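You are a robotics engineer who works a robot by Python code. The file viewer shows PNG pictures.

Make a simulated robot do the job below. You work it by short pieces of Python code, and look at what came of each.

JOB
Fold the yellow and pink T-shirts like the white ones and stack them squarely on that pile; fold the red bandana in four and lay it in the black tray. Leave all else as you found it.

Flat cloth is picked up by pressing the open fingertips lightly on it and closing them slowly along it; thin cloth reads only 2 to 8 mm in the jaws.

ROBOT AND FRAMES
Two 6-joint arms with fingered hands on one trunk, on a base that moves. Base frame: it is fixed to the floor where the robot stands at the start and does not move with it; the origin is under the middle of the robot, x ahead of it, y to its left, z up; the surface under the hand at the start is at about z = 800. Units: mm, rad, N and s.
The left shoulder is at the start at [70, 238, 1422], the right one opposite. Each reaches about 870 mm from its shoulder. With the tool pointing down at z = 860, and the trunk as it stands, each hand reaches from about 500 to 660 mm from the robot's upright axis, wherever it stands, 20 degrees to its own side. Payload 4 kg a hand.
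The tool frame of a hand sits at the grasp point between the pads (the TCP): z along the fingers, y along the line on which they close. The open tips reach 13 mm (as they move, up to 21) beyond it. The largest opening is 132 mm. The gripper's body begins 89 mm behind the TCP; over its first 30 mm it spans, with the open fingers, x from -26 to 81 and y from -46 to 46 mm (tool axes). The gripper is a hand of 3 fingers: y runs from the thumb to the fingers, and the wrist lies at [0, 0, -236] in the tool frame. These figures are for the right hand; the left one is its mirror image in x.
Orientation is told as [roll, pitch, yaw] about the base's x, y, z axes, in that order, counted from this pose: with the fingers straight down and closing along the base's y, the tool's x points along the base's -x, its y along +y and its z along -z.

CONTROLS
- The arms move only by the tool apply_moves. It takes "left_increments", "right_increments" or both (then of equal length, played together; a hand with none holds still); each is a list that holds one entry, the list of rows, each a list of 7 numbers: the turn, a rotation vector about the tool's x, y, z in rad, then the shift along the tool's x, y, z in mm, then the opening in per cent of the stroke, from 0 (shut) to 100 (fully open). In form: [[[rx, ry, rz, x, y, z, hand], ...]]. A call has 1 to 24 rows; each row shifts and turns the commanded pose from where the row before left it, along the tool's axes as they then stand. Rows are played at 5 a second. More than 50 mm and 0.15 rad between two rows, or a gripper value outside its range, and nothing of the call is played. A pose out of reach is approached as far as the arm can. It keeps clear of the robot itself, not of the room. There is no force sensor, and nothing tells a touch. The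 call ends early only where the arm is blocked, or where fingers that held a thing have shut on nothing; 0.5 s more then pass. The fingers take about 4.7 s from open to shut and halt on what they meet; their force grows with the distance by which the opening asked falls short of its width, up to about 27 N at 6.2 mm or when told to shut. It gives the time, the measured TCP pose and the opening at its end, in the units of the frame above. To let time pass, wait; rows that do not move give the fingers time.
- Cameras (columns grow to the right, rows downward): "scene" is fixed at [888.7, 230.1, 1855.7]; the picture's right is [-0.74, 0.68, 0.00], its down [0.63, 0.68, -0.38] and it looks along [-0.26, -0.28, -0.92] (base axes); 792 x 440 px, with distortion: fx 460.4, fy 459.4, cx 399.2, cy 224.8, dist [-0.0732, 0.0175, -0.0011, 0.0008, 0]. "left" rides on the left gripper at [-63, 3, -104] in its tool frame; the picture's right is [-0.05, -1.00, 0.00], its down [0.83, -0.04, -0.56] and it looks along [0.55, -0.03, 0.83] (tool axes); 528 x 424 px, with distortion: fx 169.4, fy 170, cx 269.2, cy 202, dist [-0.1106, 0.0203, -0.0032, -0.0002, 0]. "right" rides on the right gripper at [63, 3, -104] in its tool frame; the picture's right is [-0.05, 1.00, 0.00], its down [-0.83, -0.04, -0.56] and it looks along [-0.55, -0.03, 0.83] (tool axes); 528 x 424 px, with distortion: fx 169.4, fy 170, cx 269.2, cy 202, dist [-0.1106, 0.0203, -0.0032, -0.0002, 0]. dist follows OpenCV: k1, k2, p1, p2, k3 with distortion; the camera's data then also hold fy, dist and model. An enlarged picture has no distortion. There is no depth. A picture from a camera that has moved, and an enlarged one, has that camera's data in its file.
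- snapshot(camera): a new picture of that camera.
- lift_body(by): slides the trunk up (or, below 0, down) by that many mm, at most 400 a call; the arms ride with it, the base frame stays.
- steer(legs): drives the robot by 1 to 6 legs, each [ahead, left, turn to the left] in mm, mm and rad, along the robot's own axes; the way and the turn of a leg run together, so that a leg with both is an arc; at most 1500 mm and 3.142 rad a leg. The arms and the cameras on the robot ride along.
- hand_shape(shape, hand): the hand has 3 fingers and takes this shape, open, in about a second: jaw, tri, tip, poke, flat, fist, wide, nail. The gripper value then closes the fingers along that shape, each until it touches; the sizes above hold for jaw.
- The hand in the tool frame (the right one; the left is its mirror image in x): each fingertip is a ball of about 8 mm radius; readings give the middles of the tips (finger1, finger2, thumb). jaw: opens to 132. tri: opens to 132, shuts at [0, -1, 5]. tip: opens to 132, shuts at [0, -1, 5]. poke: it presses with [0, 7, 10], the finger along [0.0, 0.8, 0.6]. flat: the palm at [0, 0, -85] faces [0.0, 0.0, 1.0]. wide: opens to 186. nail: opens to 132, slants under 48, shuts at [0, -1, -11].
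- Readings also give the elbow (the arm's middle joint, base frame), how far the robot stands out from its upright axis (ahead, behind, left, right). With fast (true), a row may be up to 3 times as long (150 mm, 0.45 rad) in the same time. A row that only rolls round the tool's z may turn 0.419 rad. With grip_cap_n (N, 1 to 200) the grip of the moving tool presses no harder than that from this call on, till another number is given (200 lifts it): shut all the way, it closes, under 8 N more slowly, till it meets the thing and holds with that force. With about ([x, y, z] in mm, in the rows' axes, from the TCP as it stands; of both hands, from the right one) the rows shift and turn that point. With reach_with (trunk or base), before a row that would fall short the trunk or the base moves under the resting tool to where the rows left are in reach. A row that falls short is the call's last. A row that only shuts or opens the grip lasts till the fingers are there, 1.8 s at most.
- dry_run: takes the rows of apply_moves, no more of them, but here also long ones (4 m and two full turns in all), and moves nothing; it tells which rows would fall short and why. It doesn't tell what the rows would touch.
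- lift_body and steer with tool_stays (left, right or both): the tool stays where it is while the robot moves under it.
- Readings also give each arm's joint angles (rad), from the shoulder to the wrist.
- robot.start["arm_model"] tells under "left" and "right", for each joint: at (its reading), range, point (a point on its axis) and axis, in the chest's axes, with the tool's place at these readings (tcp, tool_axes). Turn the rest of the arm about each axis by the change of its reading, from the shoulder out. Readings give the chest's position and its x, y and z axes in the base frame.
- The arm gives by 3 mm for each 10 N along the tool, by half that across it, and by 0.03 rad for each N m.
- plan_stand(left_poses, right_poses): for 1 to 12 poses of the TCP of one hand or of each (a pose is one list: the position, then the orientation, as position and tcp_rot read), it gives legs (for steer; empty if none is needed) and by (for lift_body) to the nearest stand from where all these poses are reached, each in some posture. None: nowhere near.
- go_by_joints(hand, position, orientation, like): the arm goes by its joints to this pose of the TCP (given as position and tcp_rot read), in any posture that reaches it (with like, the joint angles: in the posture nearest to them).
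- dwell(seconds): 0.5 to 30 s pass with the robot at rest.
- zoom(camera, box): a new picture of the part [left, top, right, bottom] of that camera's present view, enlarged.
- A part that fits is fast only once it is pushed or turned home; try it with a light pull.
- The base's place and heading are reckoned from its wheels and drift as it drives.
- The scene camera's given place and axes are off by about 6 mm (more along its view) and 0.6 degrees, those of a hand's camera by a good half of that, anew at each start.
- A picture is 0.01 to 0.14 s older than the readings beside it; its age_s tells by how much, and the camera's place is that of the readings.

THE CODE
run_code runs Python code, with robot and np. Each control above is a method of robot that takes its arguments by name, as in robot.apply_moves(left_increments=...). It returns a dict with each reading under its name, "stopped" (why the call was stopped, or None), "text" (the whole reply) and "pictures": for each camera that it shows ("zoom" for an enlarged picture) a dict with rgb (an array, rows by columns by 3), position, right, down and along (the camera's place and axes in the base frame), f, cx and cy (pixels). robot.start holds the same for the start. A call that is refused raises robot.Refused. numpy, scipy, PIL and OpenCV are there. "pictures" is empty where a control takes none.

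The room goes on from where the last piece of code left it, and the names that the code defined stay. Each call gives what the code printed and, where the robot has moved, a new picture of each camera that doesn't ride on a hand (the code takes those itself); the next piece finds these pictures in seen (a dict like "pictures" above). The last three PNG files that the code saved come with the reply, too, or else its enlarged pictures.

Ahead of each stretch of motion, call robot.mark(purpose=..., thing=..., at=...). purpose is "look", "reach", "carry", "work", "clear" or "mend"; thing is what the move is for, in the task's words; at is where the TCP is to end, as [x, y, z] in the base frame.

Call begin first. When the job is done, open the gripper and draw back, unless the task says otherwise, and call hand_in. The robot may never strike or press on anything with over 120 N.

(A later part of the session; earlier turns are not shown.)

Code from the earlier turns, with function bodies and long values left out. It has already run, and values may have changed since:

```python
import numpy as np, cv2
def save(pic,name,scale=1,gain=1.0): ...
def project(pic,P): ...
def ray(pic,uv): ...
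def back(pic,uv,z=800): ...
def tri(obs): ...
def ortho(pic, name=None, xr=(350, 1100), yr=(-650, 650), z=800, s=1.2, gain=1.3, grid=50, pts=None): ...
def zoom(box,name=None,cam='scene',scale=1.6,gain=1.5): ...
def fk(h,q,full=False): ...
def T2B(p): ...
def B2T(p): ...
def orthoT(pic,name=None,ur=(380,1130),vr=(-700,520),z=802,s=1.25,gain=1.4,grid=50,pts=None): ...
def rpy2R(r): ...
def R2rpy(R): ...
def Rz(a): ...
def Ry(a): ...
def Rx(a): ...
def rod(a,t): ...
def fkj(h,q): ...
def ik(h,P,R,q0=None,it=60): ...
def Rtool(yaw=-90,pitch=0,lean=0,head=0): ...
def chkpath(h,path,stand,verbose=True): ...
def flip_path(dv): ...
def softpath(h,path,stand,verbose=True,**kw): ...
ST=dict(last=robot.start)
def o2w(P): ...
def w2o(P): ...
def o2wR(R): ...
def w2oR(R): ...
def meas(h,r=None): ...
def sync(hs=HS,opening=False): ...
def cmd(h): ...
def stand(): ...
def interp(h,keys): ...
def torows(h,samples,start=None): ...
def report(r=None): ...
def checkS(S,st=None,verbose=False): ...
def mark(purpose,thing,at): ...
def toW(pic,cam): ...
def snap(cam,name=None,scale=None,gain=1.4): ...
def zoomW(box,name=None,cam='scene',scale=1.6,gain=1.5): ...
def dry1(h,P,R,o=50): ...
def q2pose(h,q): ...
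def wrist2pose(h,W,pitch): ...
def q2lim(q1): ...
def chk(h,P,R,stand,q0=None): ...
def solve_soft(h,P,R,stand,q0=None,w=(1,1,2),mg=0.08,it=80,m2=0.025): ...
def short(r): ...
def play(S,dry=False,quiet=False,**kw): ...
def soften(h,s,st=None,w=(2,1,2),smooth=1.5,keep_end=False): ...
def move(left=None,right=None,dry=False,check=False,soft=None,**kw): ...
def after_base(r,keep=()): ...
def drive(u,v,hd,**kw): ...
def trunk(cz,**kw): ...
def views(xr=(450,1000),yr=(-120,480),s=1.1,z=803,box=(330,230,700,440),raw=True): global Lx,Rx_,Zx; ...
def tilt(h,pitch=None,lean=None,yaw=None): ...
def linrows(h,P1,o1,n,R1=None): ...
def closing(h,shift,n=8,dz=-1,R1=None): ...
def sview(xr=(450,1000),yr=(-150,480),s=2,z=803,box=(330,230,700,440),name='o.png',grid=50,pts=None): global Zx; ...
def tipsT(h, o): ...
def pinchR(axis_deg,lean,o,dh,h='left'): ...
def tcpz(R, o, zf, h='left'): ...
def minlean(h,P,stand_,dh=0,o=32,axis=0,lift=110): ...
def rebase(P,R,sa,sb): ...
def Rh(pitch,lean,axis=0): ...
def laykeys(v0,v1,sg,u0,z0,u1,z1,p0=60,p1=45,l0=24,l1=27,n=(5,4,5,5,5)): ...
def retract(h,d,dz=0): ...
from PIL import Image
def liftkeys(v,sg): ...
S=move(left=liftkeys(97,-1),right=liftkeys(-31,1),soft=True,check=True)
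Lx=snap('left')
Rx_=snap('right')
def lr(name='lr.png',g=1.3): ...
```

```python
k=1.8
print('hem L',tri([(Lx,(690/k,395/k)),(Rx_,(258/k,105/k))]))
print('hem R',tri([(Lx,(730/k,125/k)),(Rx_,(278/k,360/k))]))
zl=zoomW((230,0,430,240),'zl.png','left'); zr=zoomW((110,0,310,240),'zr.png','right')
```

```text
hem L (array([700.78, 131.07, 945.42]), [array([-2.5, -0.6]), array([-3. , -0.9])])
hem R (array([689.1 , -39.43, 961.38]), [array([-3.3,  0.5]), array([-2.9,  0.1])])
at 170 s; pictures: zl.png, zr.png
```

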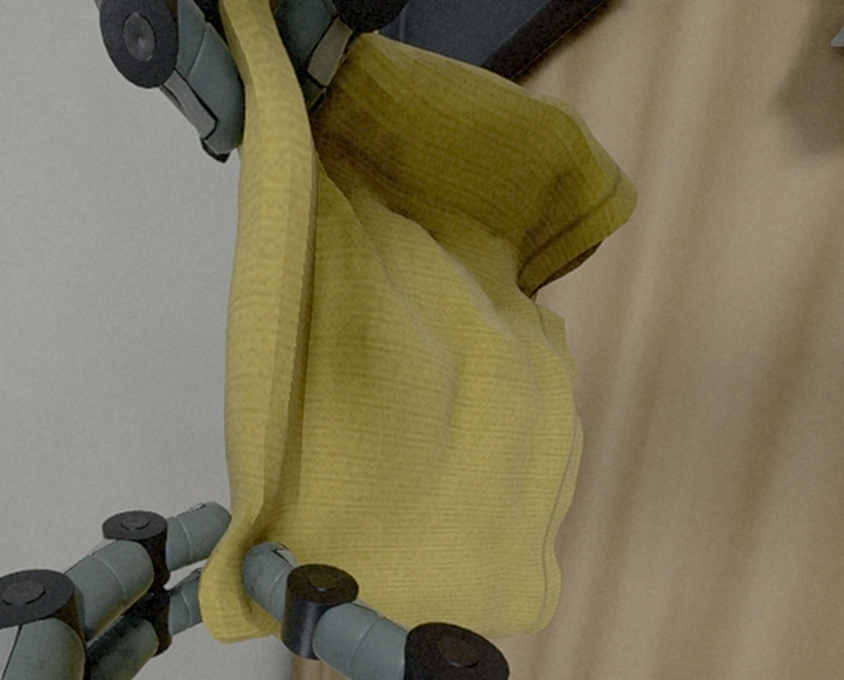

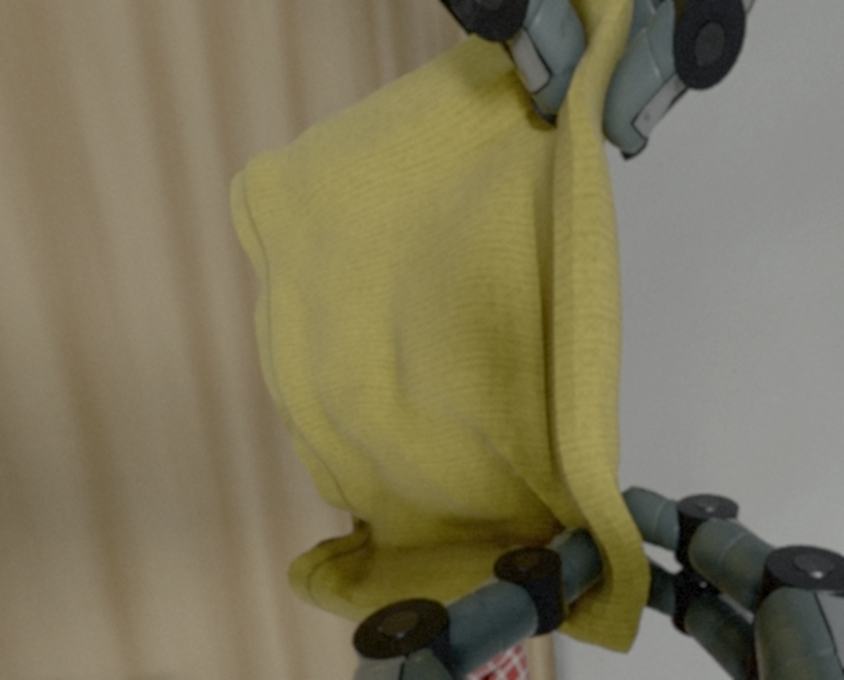

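```python
def feas(h,P,R,st,q0=None):
    q,e,mg=chk(h,np.array(P,float),R,st) if q0 is None else chk(h,np.array(P,float),R,st,q0)
    return e<1 and mg[1]>0.015 and min(mg[[0,4,5,6]])>0.06 and q[3]>0.35
import time
t0=time.time()
st0=(0,0,0,1285)
print('rows: z (chest 1285); cols x; entry: min feasible pitch for lean 32, y=64')
xs=[400,450,500,550,600,650,700,750]
print('    ',xs)
for z in (1080,1000,920,860,820,760,700,650,600):
    row=[]
    for x in xs:
        ok=[p for p in range(-40,71,10) if feas('left',(x,64,z),Rh(p,-32),st0)]
        row.append(f"{ok[0]}..{ok[-1]}" if ok else '-')
    print(z,row)
print(time.time()-t0)
```

```text
rows: z (chest 1285); cols x; entry: min feasible pitch for lean 32, y=64
     [400, 450, 500, 550, 600, 650, 700, 750]
1080 ['-', '-', '-', '-', '30..30', '10..40', '0..70', '20..70']
1000 ['-', '-', '-', '-', '10..20', '-10..40', '10..70', '20..70']
920 ['-', '-', '-', '0..10', '-20..20', '0..70', '10..70', '30..70']
860 ['-', '-', '-10..0', '-30..10', '-10..70', '0..70', '20..70', '30..70']
820 ['-', '-10..-10', '-30..0', '-20..70', '-10..70', '10..70', '20..70', '40..70']
760 ['-30..70', '-40..70', '-20..70', '-10..70', '0..70', '20..70', '40..60', '-']
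700 ['-40..70', '-30..70', '-10..70', '0..70', '10..70', '30..60', '-', '-']
650 ['-30..70', '-20..70', '0..70', '10..60', '30..50', '-', '-', '-']
600 ['-10..70', '0..60', '10..50', '-', '-', '-', '-', '-']
5.780097484588623
at 170 s; pictures: none, as the robot has not moved
```

```python
print([l for l in ST['last']['text'].split('\n') if 'stands out' in l or 'behind' in l])
stb=(-260,33.8,0.8,1285)
for h,v,sg in (('left',97,-1),('right',-31,1)):
    path=[((560,v,1115),Rh(62,sg*24)),((480,v,1105),Rh(40,sg*28)),((400,v,1075),Rh(20,sg*31)),((360,v,1000),Rh(5,sg*32)),((325,v,920),Rh(-12,sg*32)),((290,v,850),Rh(-25,sg*32)),((280,v,830),Rh(-25,sg*32))]
    softpath(h,path,stb,w=(2,1,2),m2=0.035,mg=0.10)
```

```text
['stands out: [850.0, 260.0, 300.0, 300.0]']
l [ 560   97 1115] [ 0.89 -0.18  0.    1.1   0.32 -0.95 -0.23] e 0.0 dev [-0.  0.  0.] elb 1112
l [ 480   97 1105] [ 0.88 -0.16  0.    1.29  0.34 -1.48 -0.01] e 0.0 dev [-0. -0. -0.] elb 1109
l [ 400   97 1075] [ 0.84 -0.15  0.    1.38  0.43 -1.82  0.18] e 0.0 dev [ 0. -0.  0.] elb 1097
l [ 360   97 1000] [ 0.77 -0.13  0.    1.28  0.48 -1.89  0.24] e 0.0 dev [-0. -0. -0.] elb 1079
l [325  97 920] [ 0.78 -0.11  0.    0.99  0.52 -1.89  0.27] e 0.0 dev [-0. -0. -0.] elb 1081
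l [290  97 850] [ 0.85 -0.1   0.    0.6   0.54 -1.8   0.23] e 0.0 dev [-0. -0.  0.] elb 1098
l [280  97 830] [ 0.81 -0.1   0.    0.61  0.53 -1.78  0.21] e 0.0 dev [-0. -0.  0.] elb 1088
r [ 560  -31 1115] [ 0.87 -0.14  0.    1.15  0.32 -0.97 -0.21] e 0.0 dev [-0. -0.  0.] elb 1105
r [ 480  -31 1105] [ 0.87 -0.13  0.    1.33  0.36 -1.49  0.  ] e 0.0 dev [ 0.  0. -0.] elb 1103
r [ 400  -31 1075] [ 0.82 -0.11  0.    1.42  0.45 -1.83  0.2 ] e 0.0 dev [ 0.  0. -0.] elb 1091
r [ 360  -31 1000] [ 0.75 -0.09  0.    1.32  0.51 -1.9   0.26] e 0.0 dev [-0. -0. -0.] elb 1074
r [325 -31 920] [ 0.75 -0.08  0.    1.04  0.55 -1.91  0.29] e 0.0 dev [-0.  0.  0.] elb 1074
r [290 -31 850] [ 0.8  -0.07  0.    0.69  0.56 -1.84  0.25] e 0.0 dev [-0.  0. -0.] elb 1086
r [280 -31 830] [ 0.76 -0.07  0.    0.69  0.56 -1.81  0.23] e 0.0 dev [0. 0. 0.] elb 1076
at 170 s; pictures: none, as the robot has not moved
```

```python
mark('mend','yellow T-shirt',(280,97,838))
drive(-260,33.8,0.8)
def dk(h,sg):
    v=cmd(h)[0][1]
    return [(5,(470,v,1105),Rh(39,sg*28),0),(4,(392,v,1078),Rh(20,sg*31),0),(4,(345,v,995),Rh(3,sg*32),0),(4,(310,v,910),Rh(-14,sg*32),0),(4,(280,v,842),Rh(-25,sg*31),0)]
S=move(left=dk('left',-1),right=dk('right',1),soft=True,check=True)
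play(S)
Lx=snap('left');Rx_=snap('right');Zx=zoomW((430,150,650,320),'z1.png'); lr()
```

```text
l [ 561.3   98.1 1114.4] err [0. 0. 0.] rot [0. 0. 0.] open 11.1 tips [[-11.7, 10.2, 4.9], [12.5, 11.7, 4.6], [0.1, -6.9, 0.5]]
r [ 560.8  -30.  1114.5] err [0. 0. 0.] rot [0. 0. 0.] open 11.6 tips [[12.1, 12.0, 4.9], [-12.7, 12.3, 3.6], [0.2, -7.3, -0.3]]
stand [-261.1   41.4    0.3 1284.8] t 172.4 stopped None
left rows 21 max step 26.4 0.096 max dq 0.13 margin (np.float64(0.09), 13, [0.72, -0.12, 0.0, 1.28, 0.55, -1.91, 0.29])
right rows 21 max step 26.4 0.097 max dq 0.13 margin (np.float64(0.09), 14, [0.69, -0.05, 0.0, 1.23, 0.63, -1.91, 0.3])
l [279.5  97.7 841.7] err [-0.5 -0.4 -0.3] rot [0. 0. 0.] open 10.0 tips [[-11.4, 9.5, 3.7], [12.0, 10.2, 4.0], [-0.2, -8.8, 1.4]]
r [279.6 -29.8 842.1] err [-0.4  0.2  0.1] rot [ 0. -0. -0.] open 9.7 tips [[11.8, 10.0, 3.2], [-12.2, 9.9, 4.5], [-0.1, -7.7, 1.4]]
stand [-261.    41.4    0.3 1284.8] t 177.7 stopped None
at 178 s; pictures: scene, z1.png, lr.png
```

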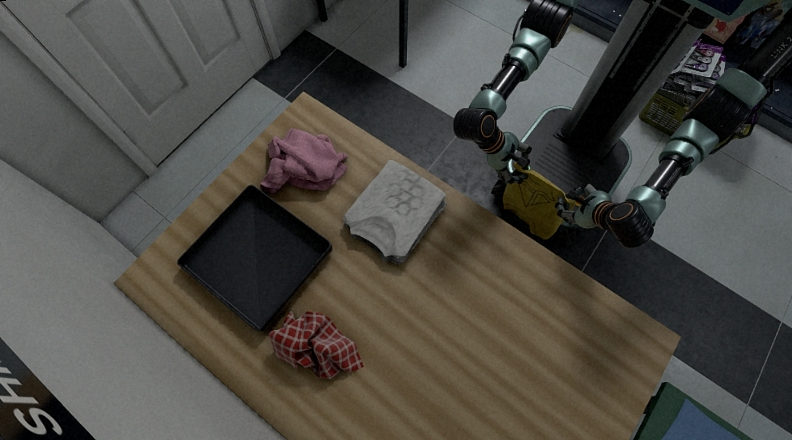

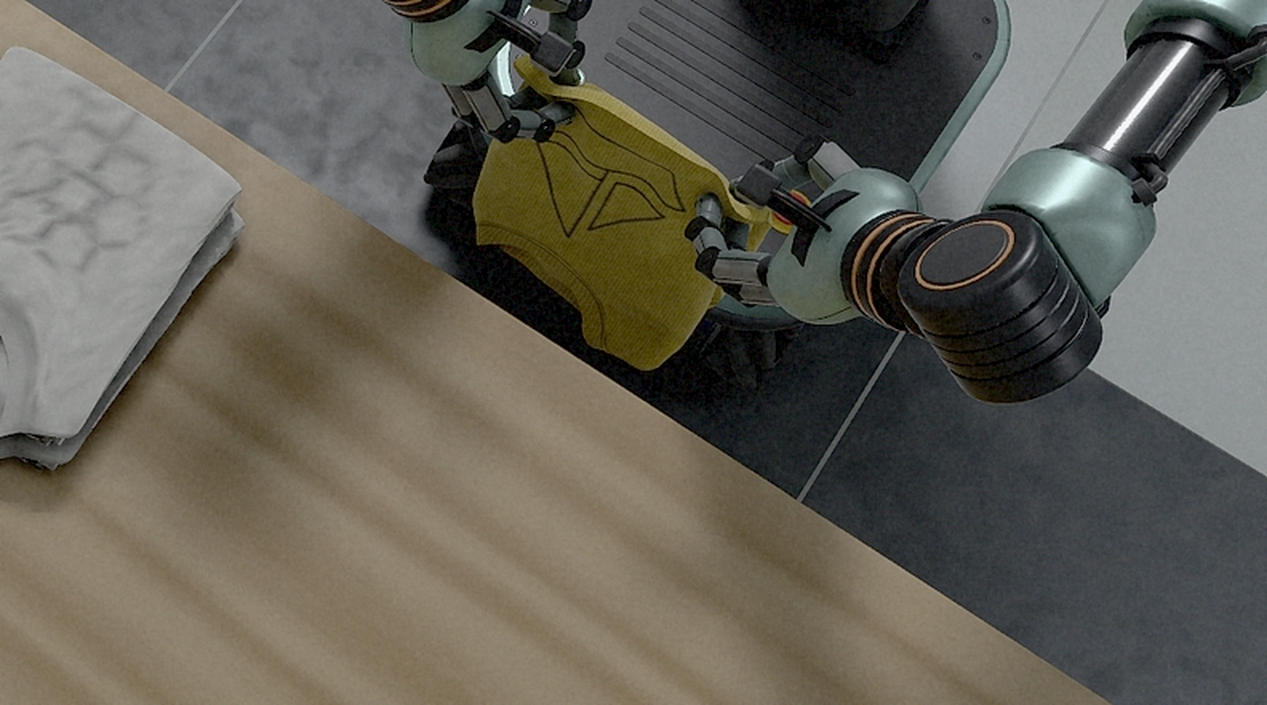

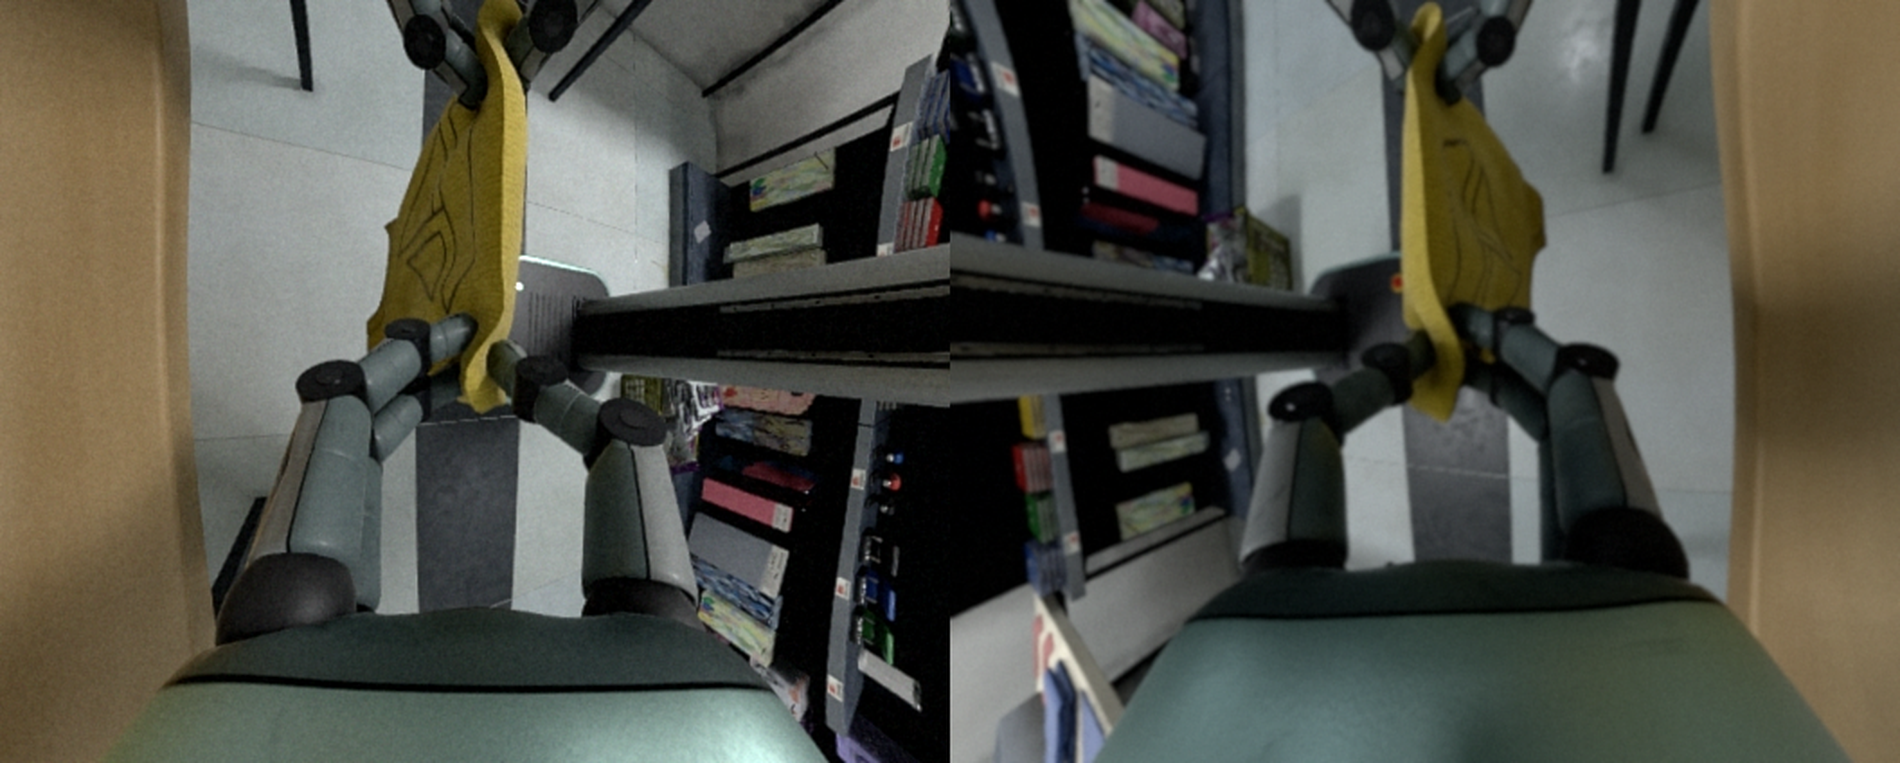

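```python
mark('mend','yellow T-shirt',(790,97,842))
drive(250,41.4,0.3)
views(xr=(400,900),yr=(-200,260),s=1.5,z=810,box=(350,200,580,400))
```

```text
l [818.3  93.  843. ] err [0. 0. 0.] rot [0. 0. 0.] open 10.0 tips [[-11.4, 9.5, 3.7], [12.0, 10.2, 4.0], [-0.2, -8.8, 1.4]]
r [817.3 -34.  843. ] err [0. 0. 0.] rot [0. 0. 0.] open 9.7 tips [[11.8, 10.0, 3.2], [-12.2, 9.9, 4.5], [-0.1, -7.7, 1.4]]
stand [ 280.    36.5    0.1 1284.8] t 181.8 stopped None
at 182 s; pictures: scene, l.png, z1.png, o.png
```

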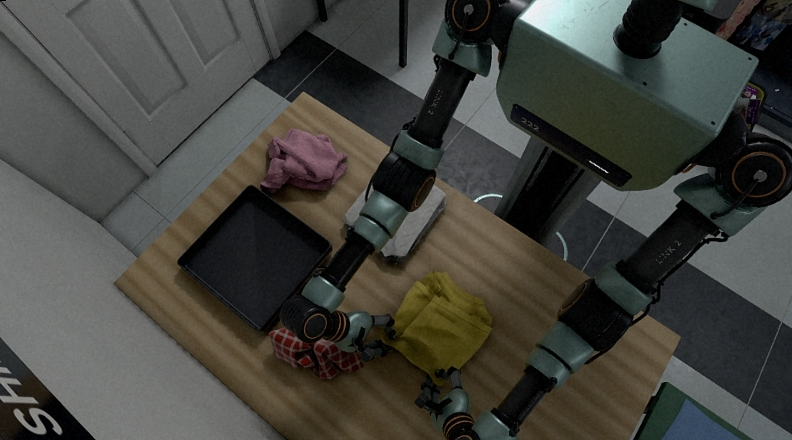

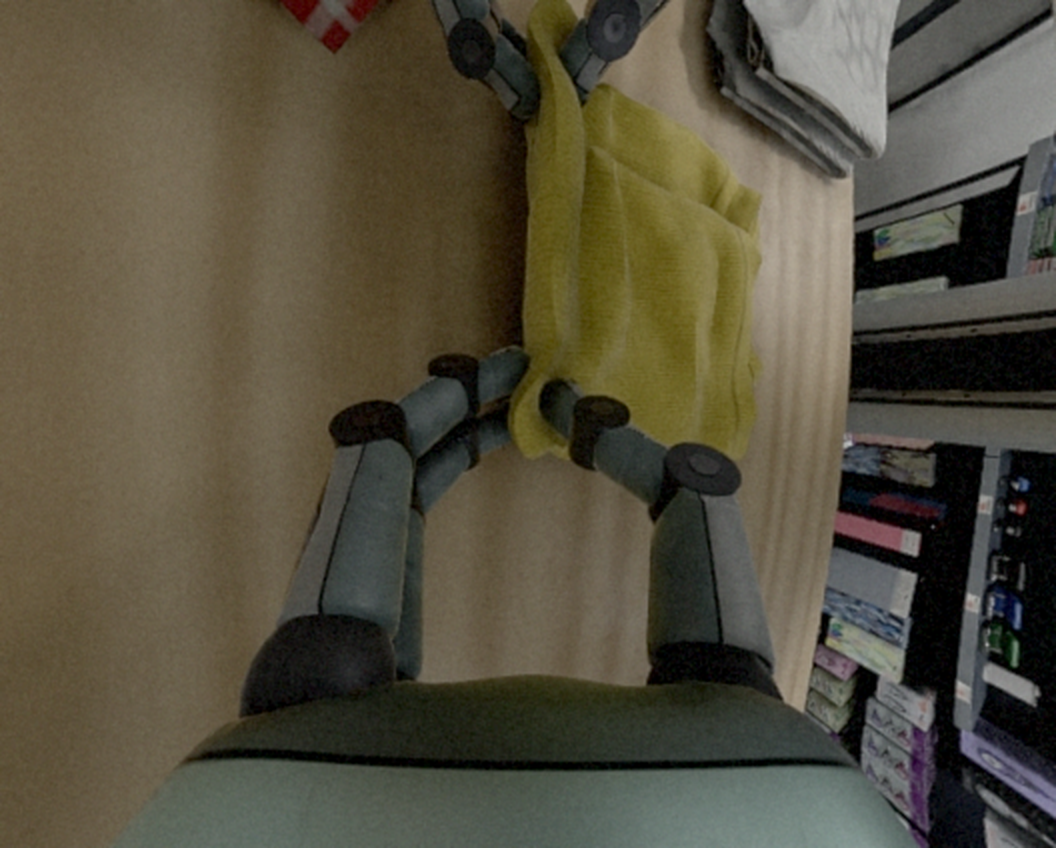

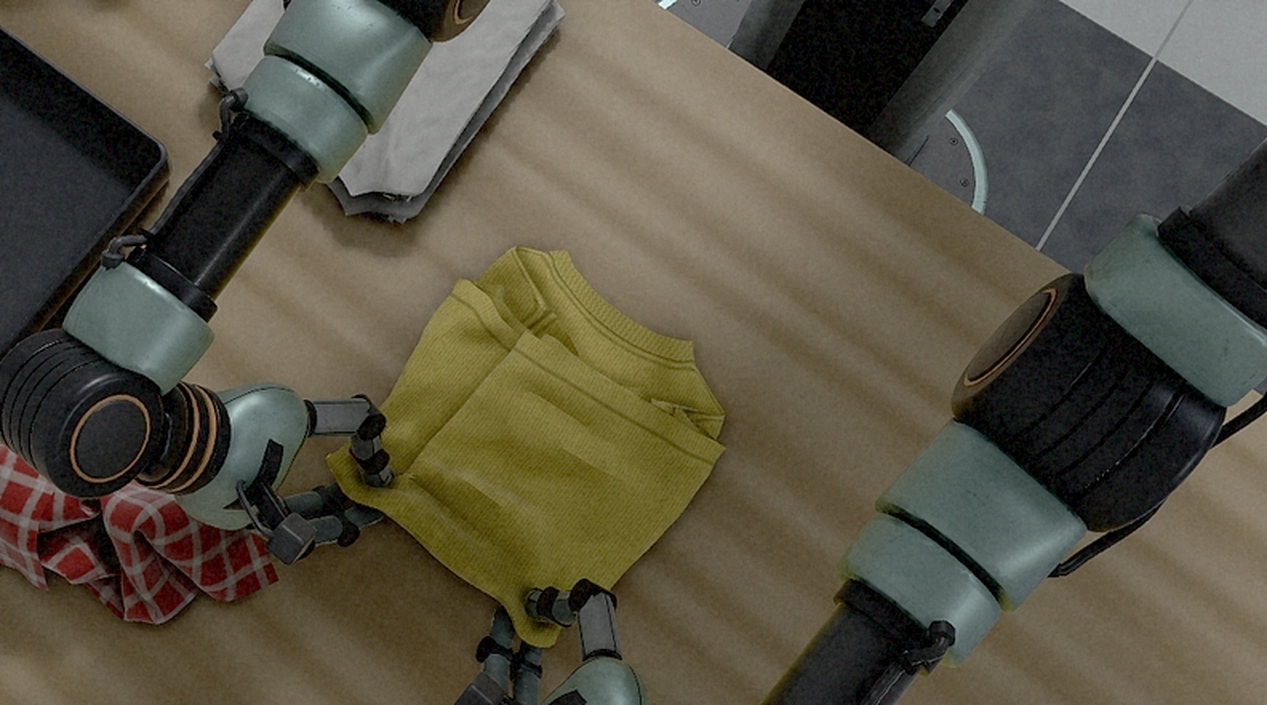

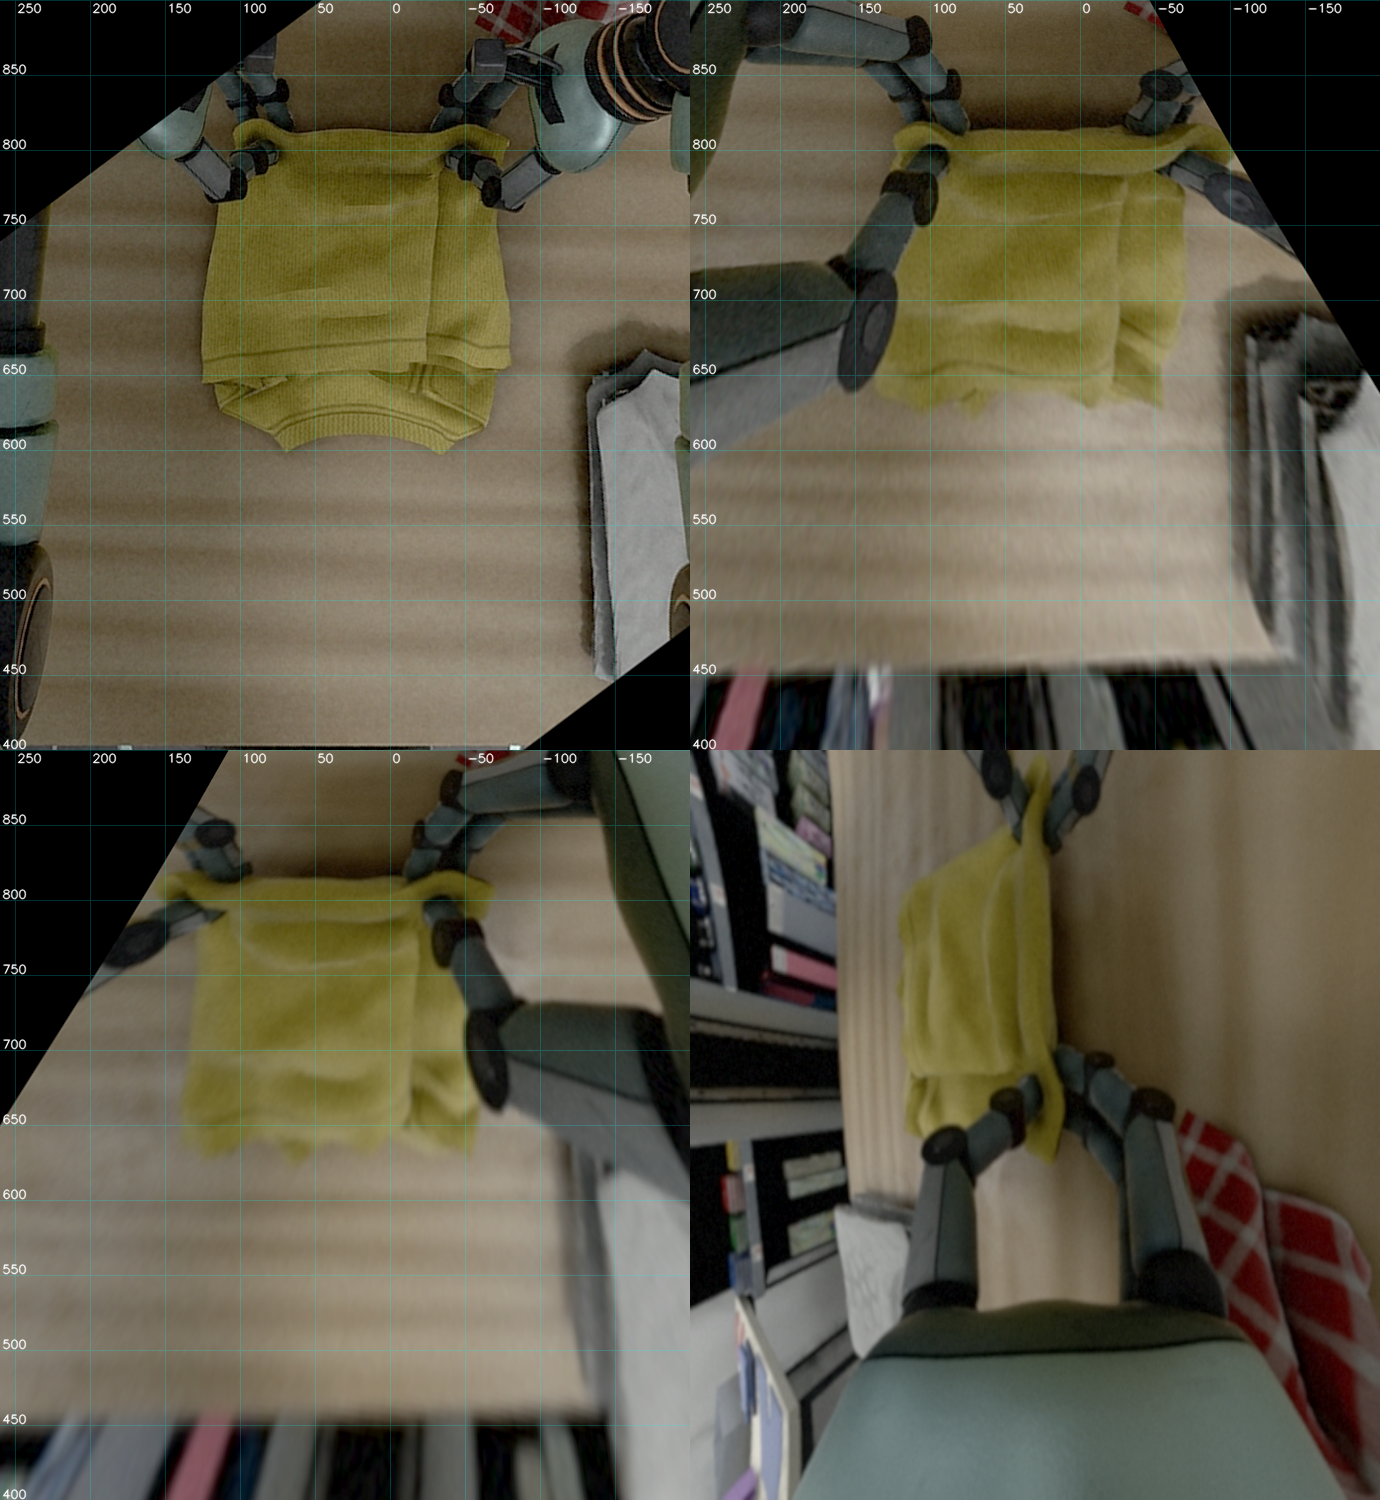

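```python
z=zoomW((405,265,500,320),'z1.png',gain=1.8)
zl=zoomW((280,30,400,130),'zl.png','left'); zr=zoomW((130,150,240,240),'zr.png','right')
```

```text
at 182 s; pictures: z1.png, zl.png, zr.png
```

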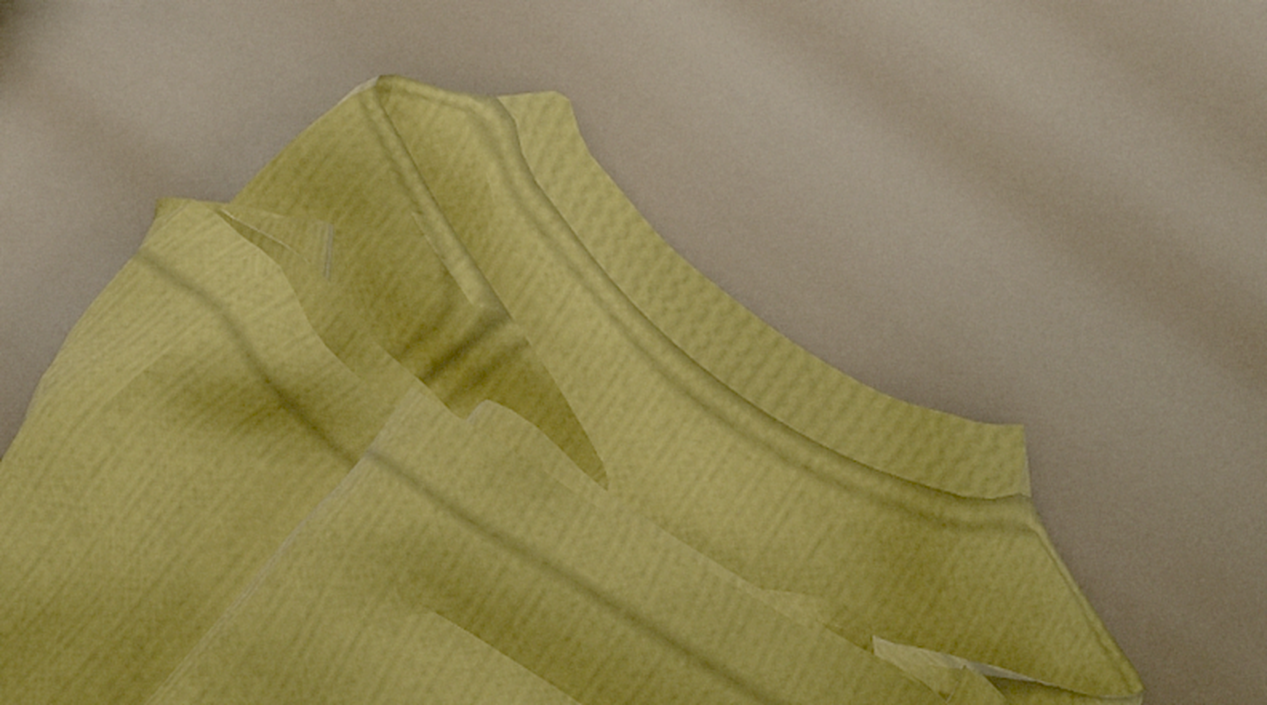

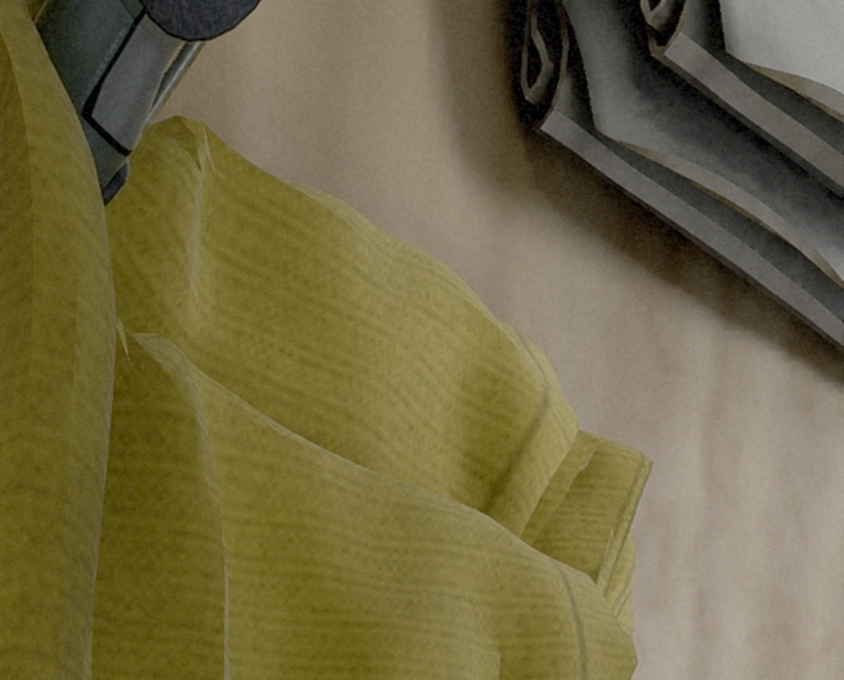

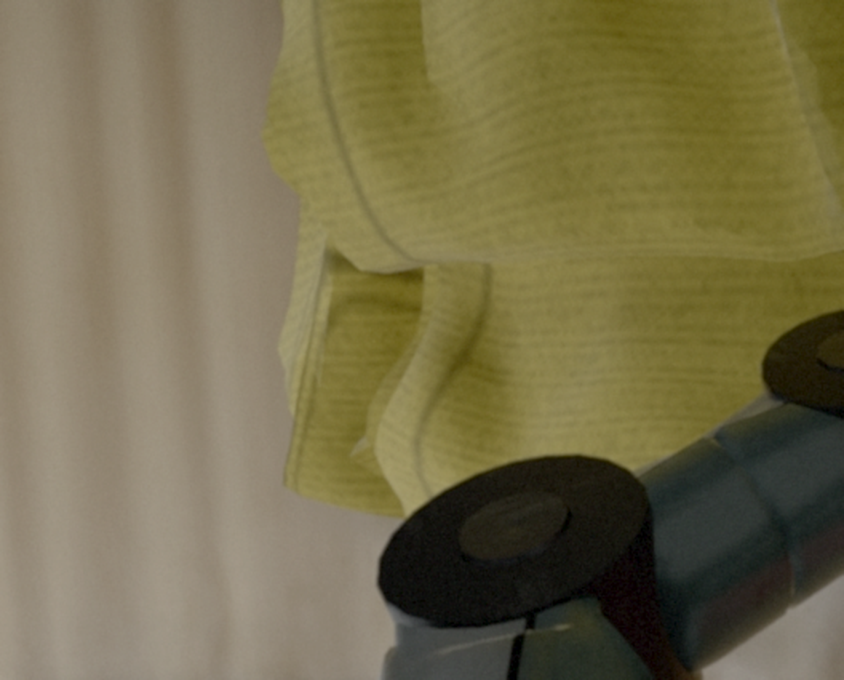

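```python
def uk(h,sg):
    v=cmd(h)[0][1]
    return [(4,(833,v+6,900),Rh(-12,sg*32),0),(4,(866,v+16,985),Rh(7,sg*32),0),(4,(912,v+26,1060),Rh(26,sg*31),0),(4,(940,v+30,1098),Rh(36,sg*29),0)]
mark('mend','yellow T-shirt',(940,123,1098))
S=move(left=uk('left',-1),right=uk('right',1),soft=True,check=True)
play(S)
drive(60,62,0)
Lx=snap('left');Rx_=snap('right');Zx=zoomW((370,230,590,400),'z1.png'); lr()
```

```text
left rows 16 max step 24.6 0.09 max dq 0.13 margin (np.float64(0.09), 3, [0.62, -0.09, 0.0, 1.2, 0.58, -1.91, 0.3])
right rows 16 max step 24.5 0.089 max dq 0.12 margin (np.float64(0.03), 12, [0.67, -0.2, 0.0, 1.62, 0.37, -1.76, 0.11])
l [ 940.5  123.2 1097.1] err [ 0.5  0.2 -0.9] rot [ 0.  0. -0.] open 9.7 tips [[-12.5, 9.8, 5.3], [11.8, 11.2, 4.1], [0.0, -6.9, 1.1]]
r [ 941.3   -4.  1096.8] err [ 1.3  0.  -1.2] rot [-0.    0.   -0.01] open 9.2 tips [[12.0, 11.6, 5.2], [-12.7, 10.4, 3.8], [0.4, -7.1, 0.7]]
stand [ 280.1   36.5    0.1 1284.8] t 186.4 stopped None
l [ 720.5  148.8 1096.4] err [0. 0. 0.] rot [0. 0. 0.] open 9.7 tips [[-12.5, 9.8, 5.3], [11.8, 11.2, 4.1], [0.0, -6.9, 1.1]]
r [ 720.5   22.6 1096.8] err [0. 0. 0.] rot [0. 0. 0.] open 9.2 tips [[12.0, 11.6, 5.2], [-12.7, 10.4, 3.8], [0.4, -7.1, 0.7]]
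stand [  58.1   64.3    0.2 1284.8] t 188.8 stopped None
at 189 s; pictures: scene, z1.png, lr.png
```

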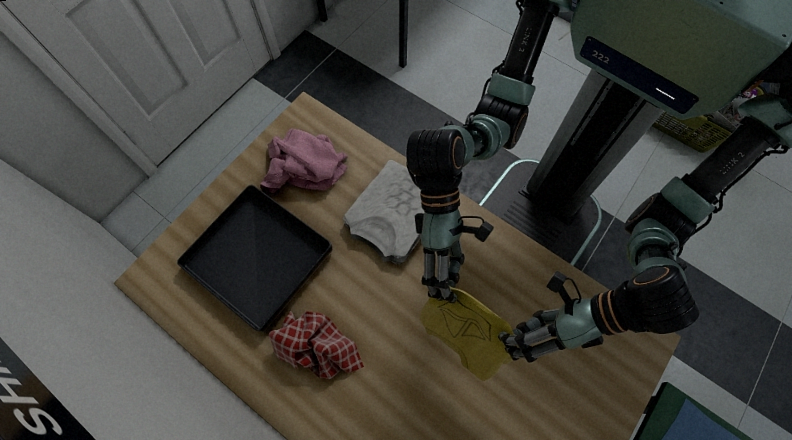

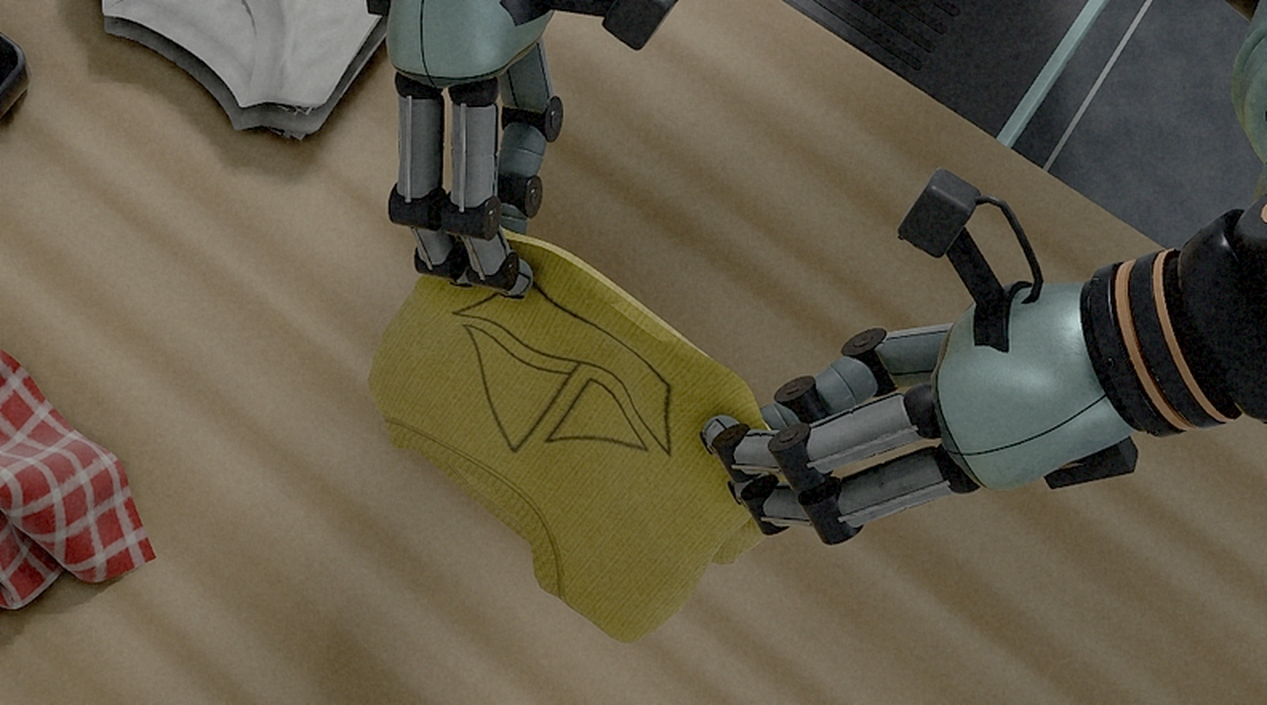

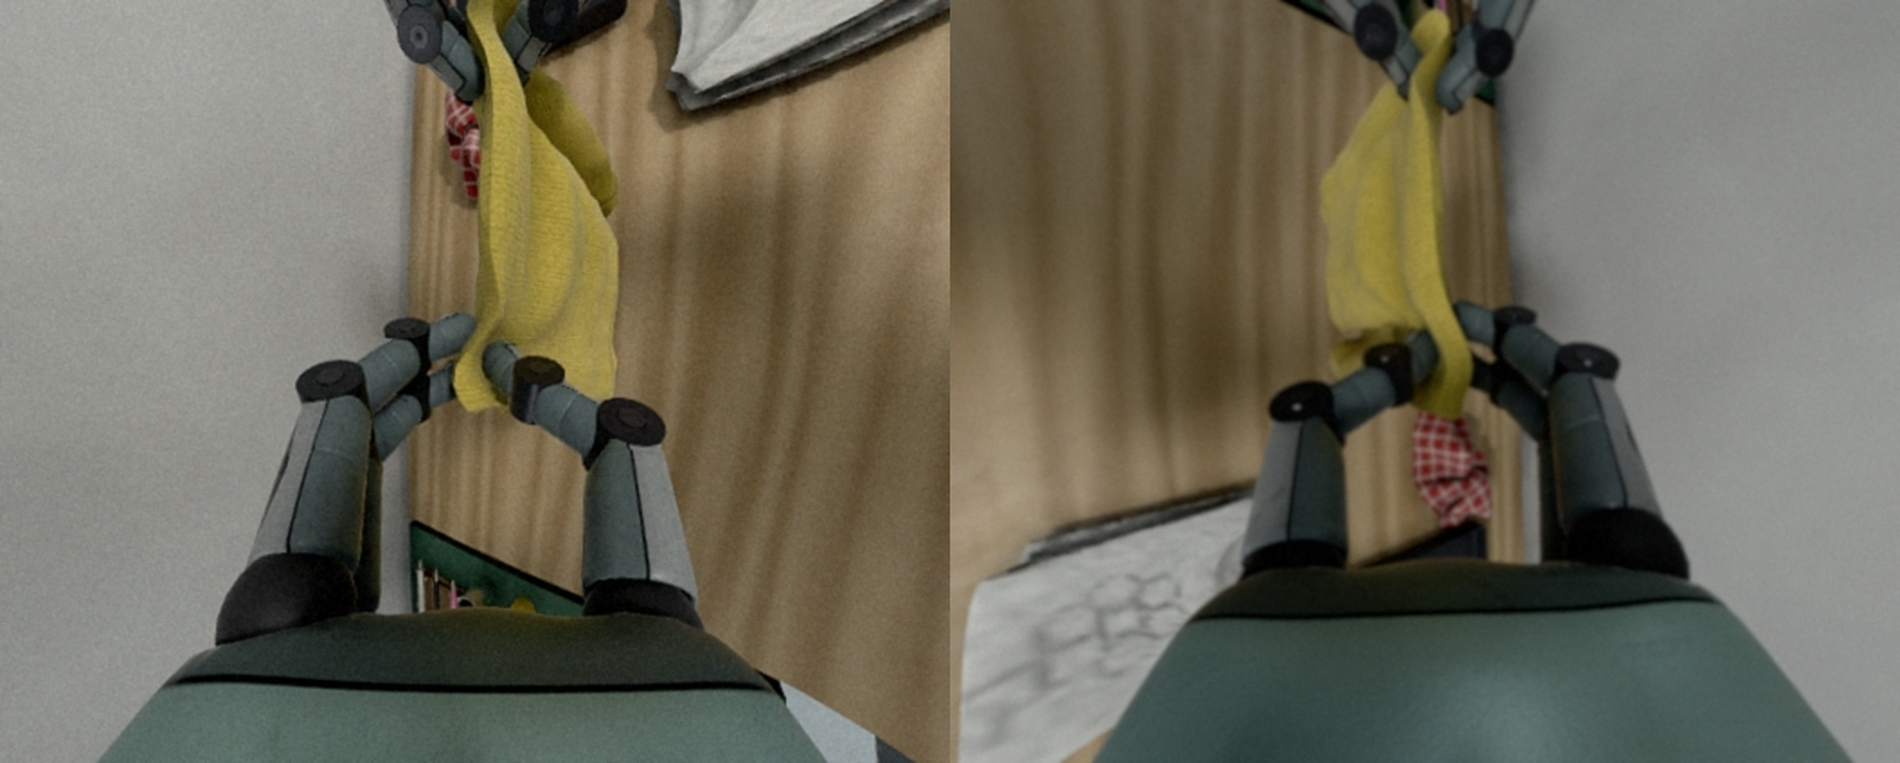

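```python
def lk(h,sg,v):
    return [(5,(830,v,1075),Rh(52,sg*25),0),(4,(815,v,1015),Rh(56,sg*25),0),(4,(750,v,950),Rh(53,sg*26),0),(4,(682,v,885),Rh(49,sg*27),0),(5,(622,v,834),Rh(45,sg*27),0)]
mark('mend','yellow T-shirt',(622,130,834))
S=move(left=lk('left',-1,130),right=lk('right',1,3),soft=True,check=True)
play(S)
views(xr=(520,920),yr=(-140,260),s=1.8,z=815,box=(370,250,570,410))
```

```text
left rows 22 max step 31.0 0.074 max dq 0.14 margin (np.float64(0.03), 13, [0.35, -0.13, 0.0, 1.5, 0.52, -1.05, -0.36])
right rows 22 max step 31.1 0.083 max dq 0.13 margin (np.float64(0.03), 13, [0.35, -0.13, 0.0, 1.5, 0.52, -1.05, -0.36])
l [621.1 129.5 834.3] err [-0.9 -0.5  0.3] rot [0. 0. 0.] open 9.7 tips [[-11.4, 11.1, 4.7], [11.4, 11.5, 4.4], [0.0, -6.9, 1.1]]
r [622.1   2.8 834.2] err [ 0.1 -0.2  0.2] rot [ 0. -0. -0.] open 9.2 tips [[12.0, 11.6, 5.2], [-12.7, 10.4, 3.8], [0.4, -7.1, 0.7]]
stand [  58.1   64.3    0.2 1284.8] t 194.7 stopped None
at 196 s; pictures: scene, l.png, z1.png, o.png
```

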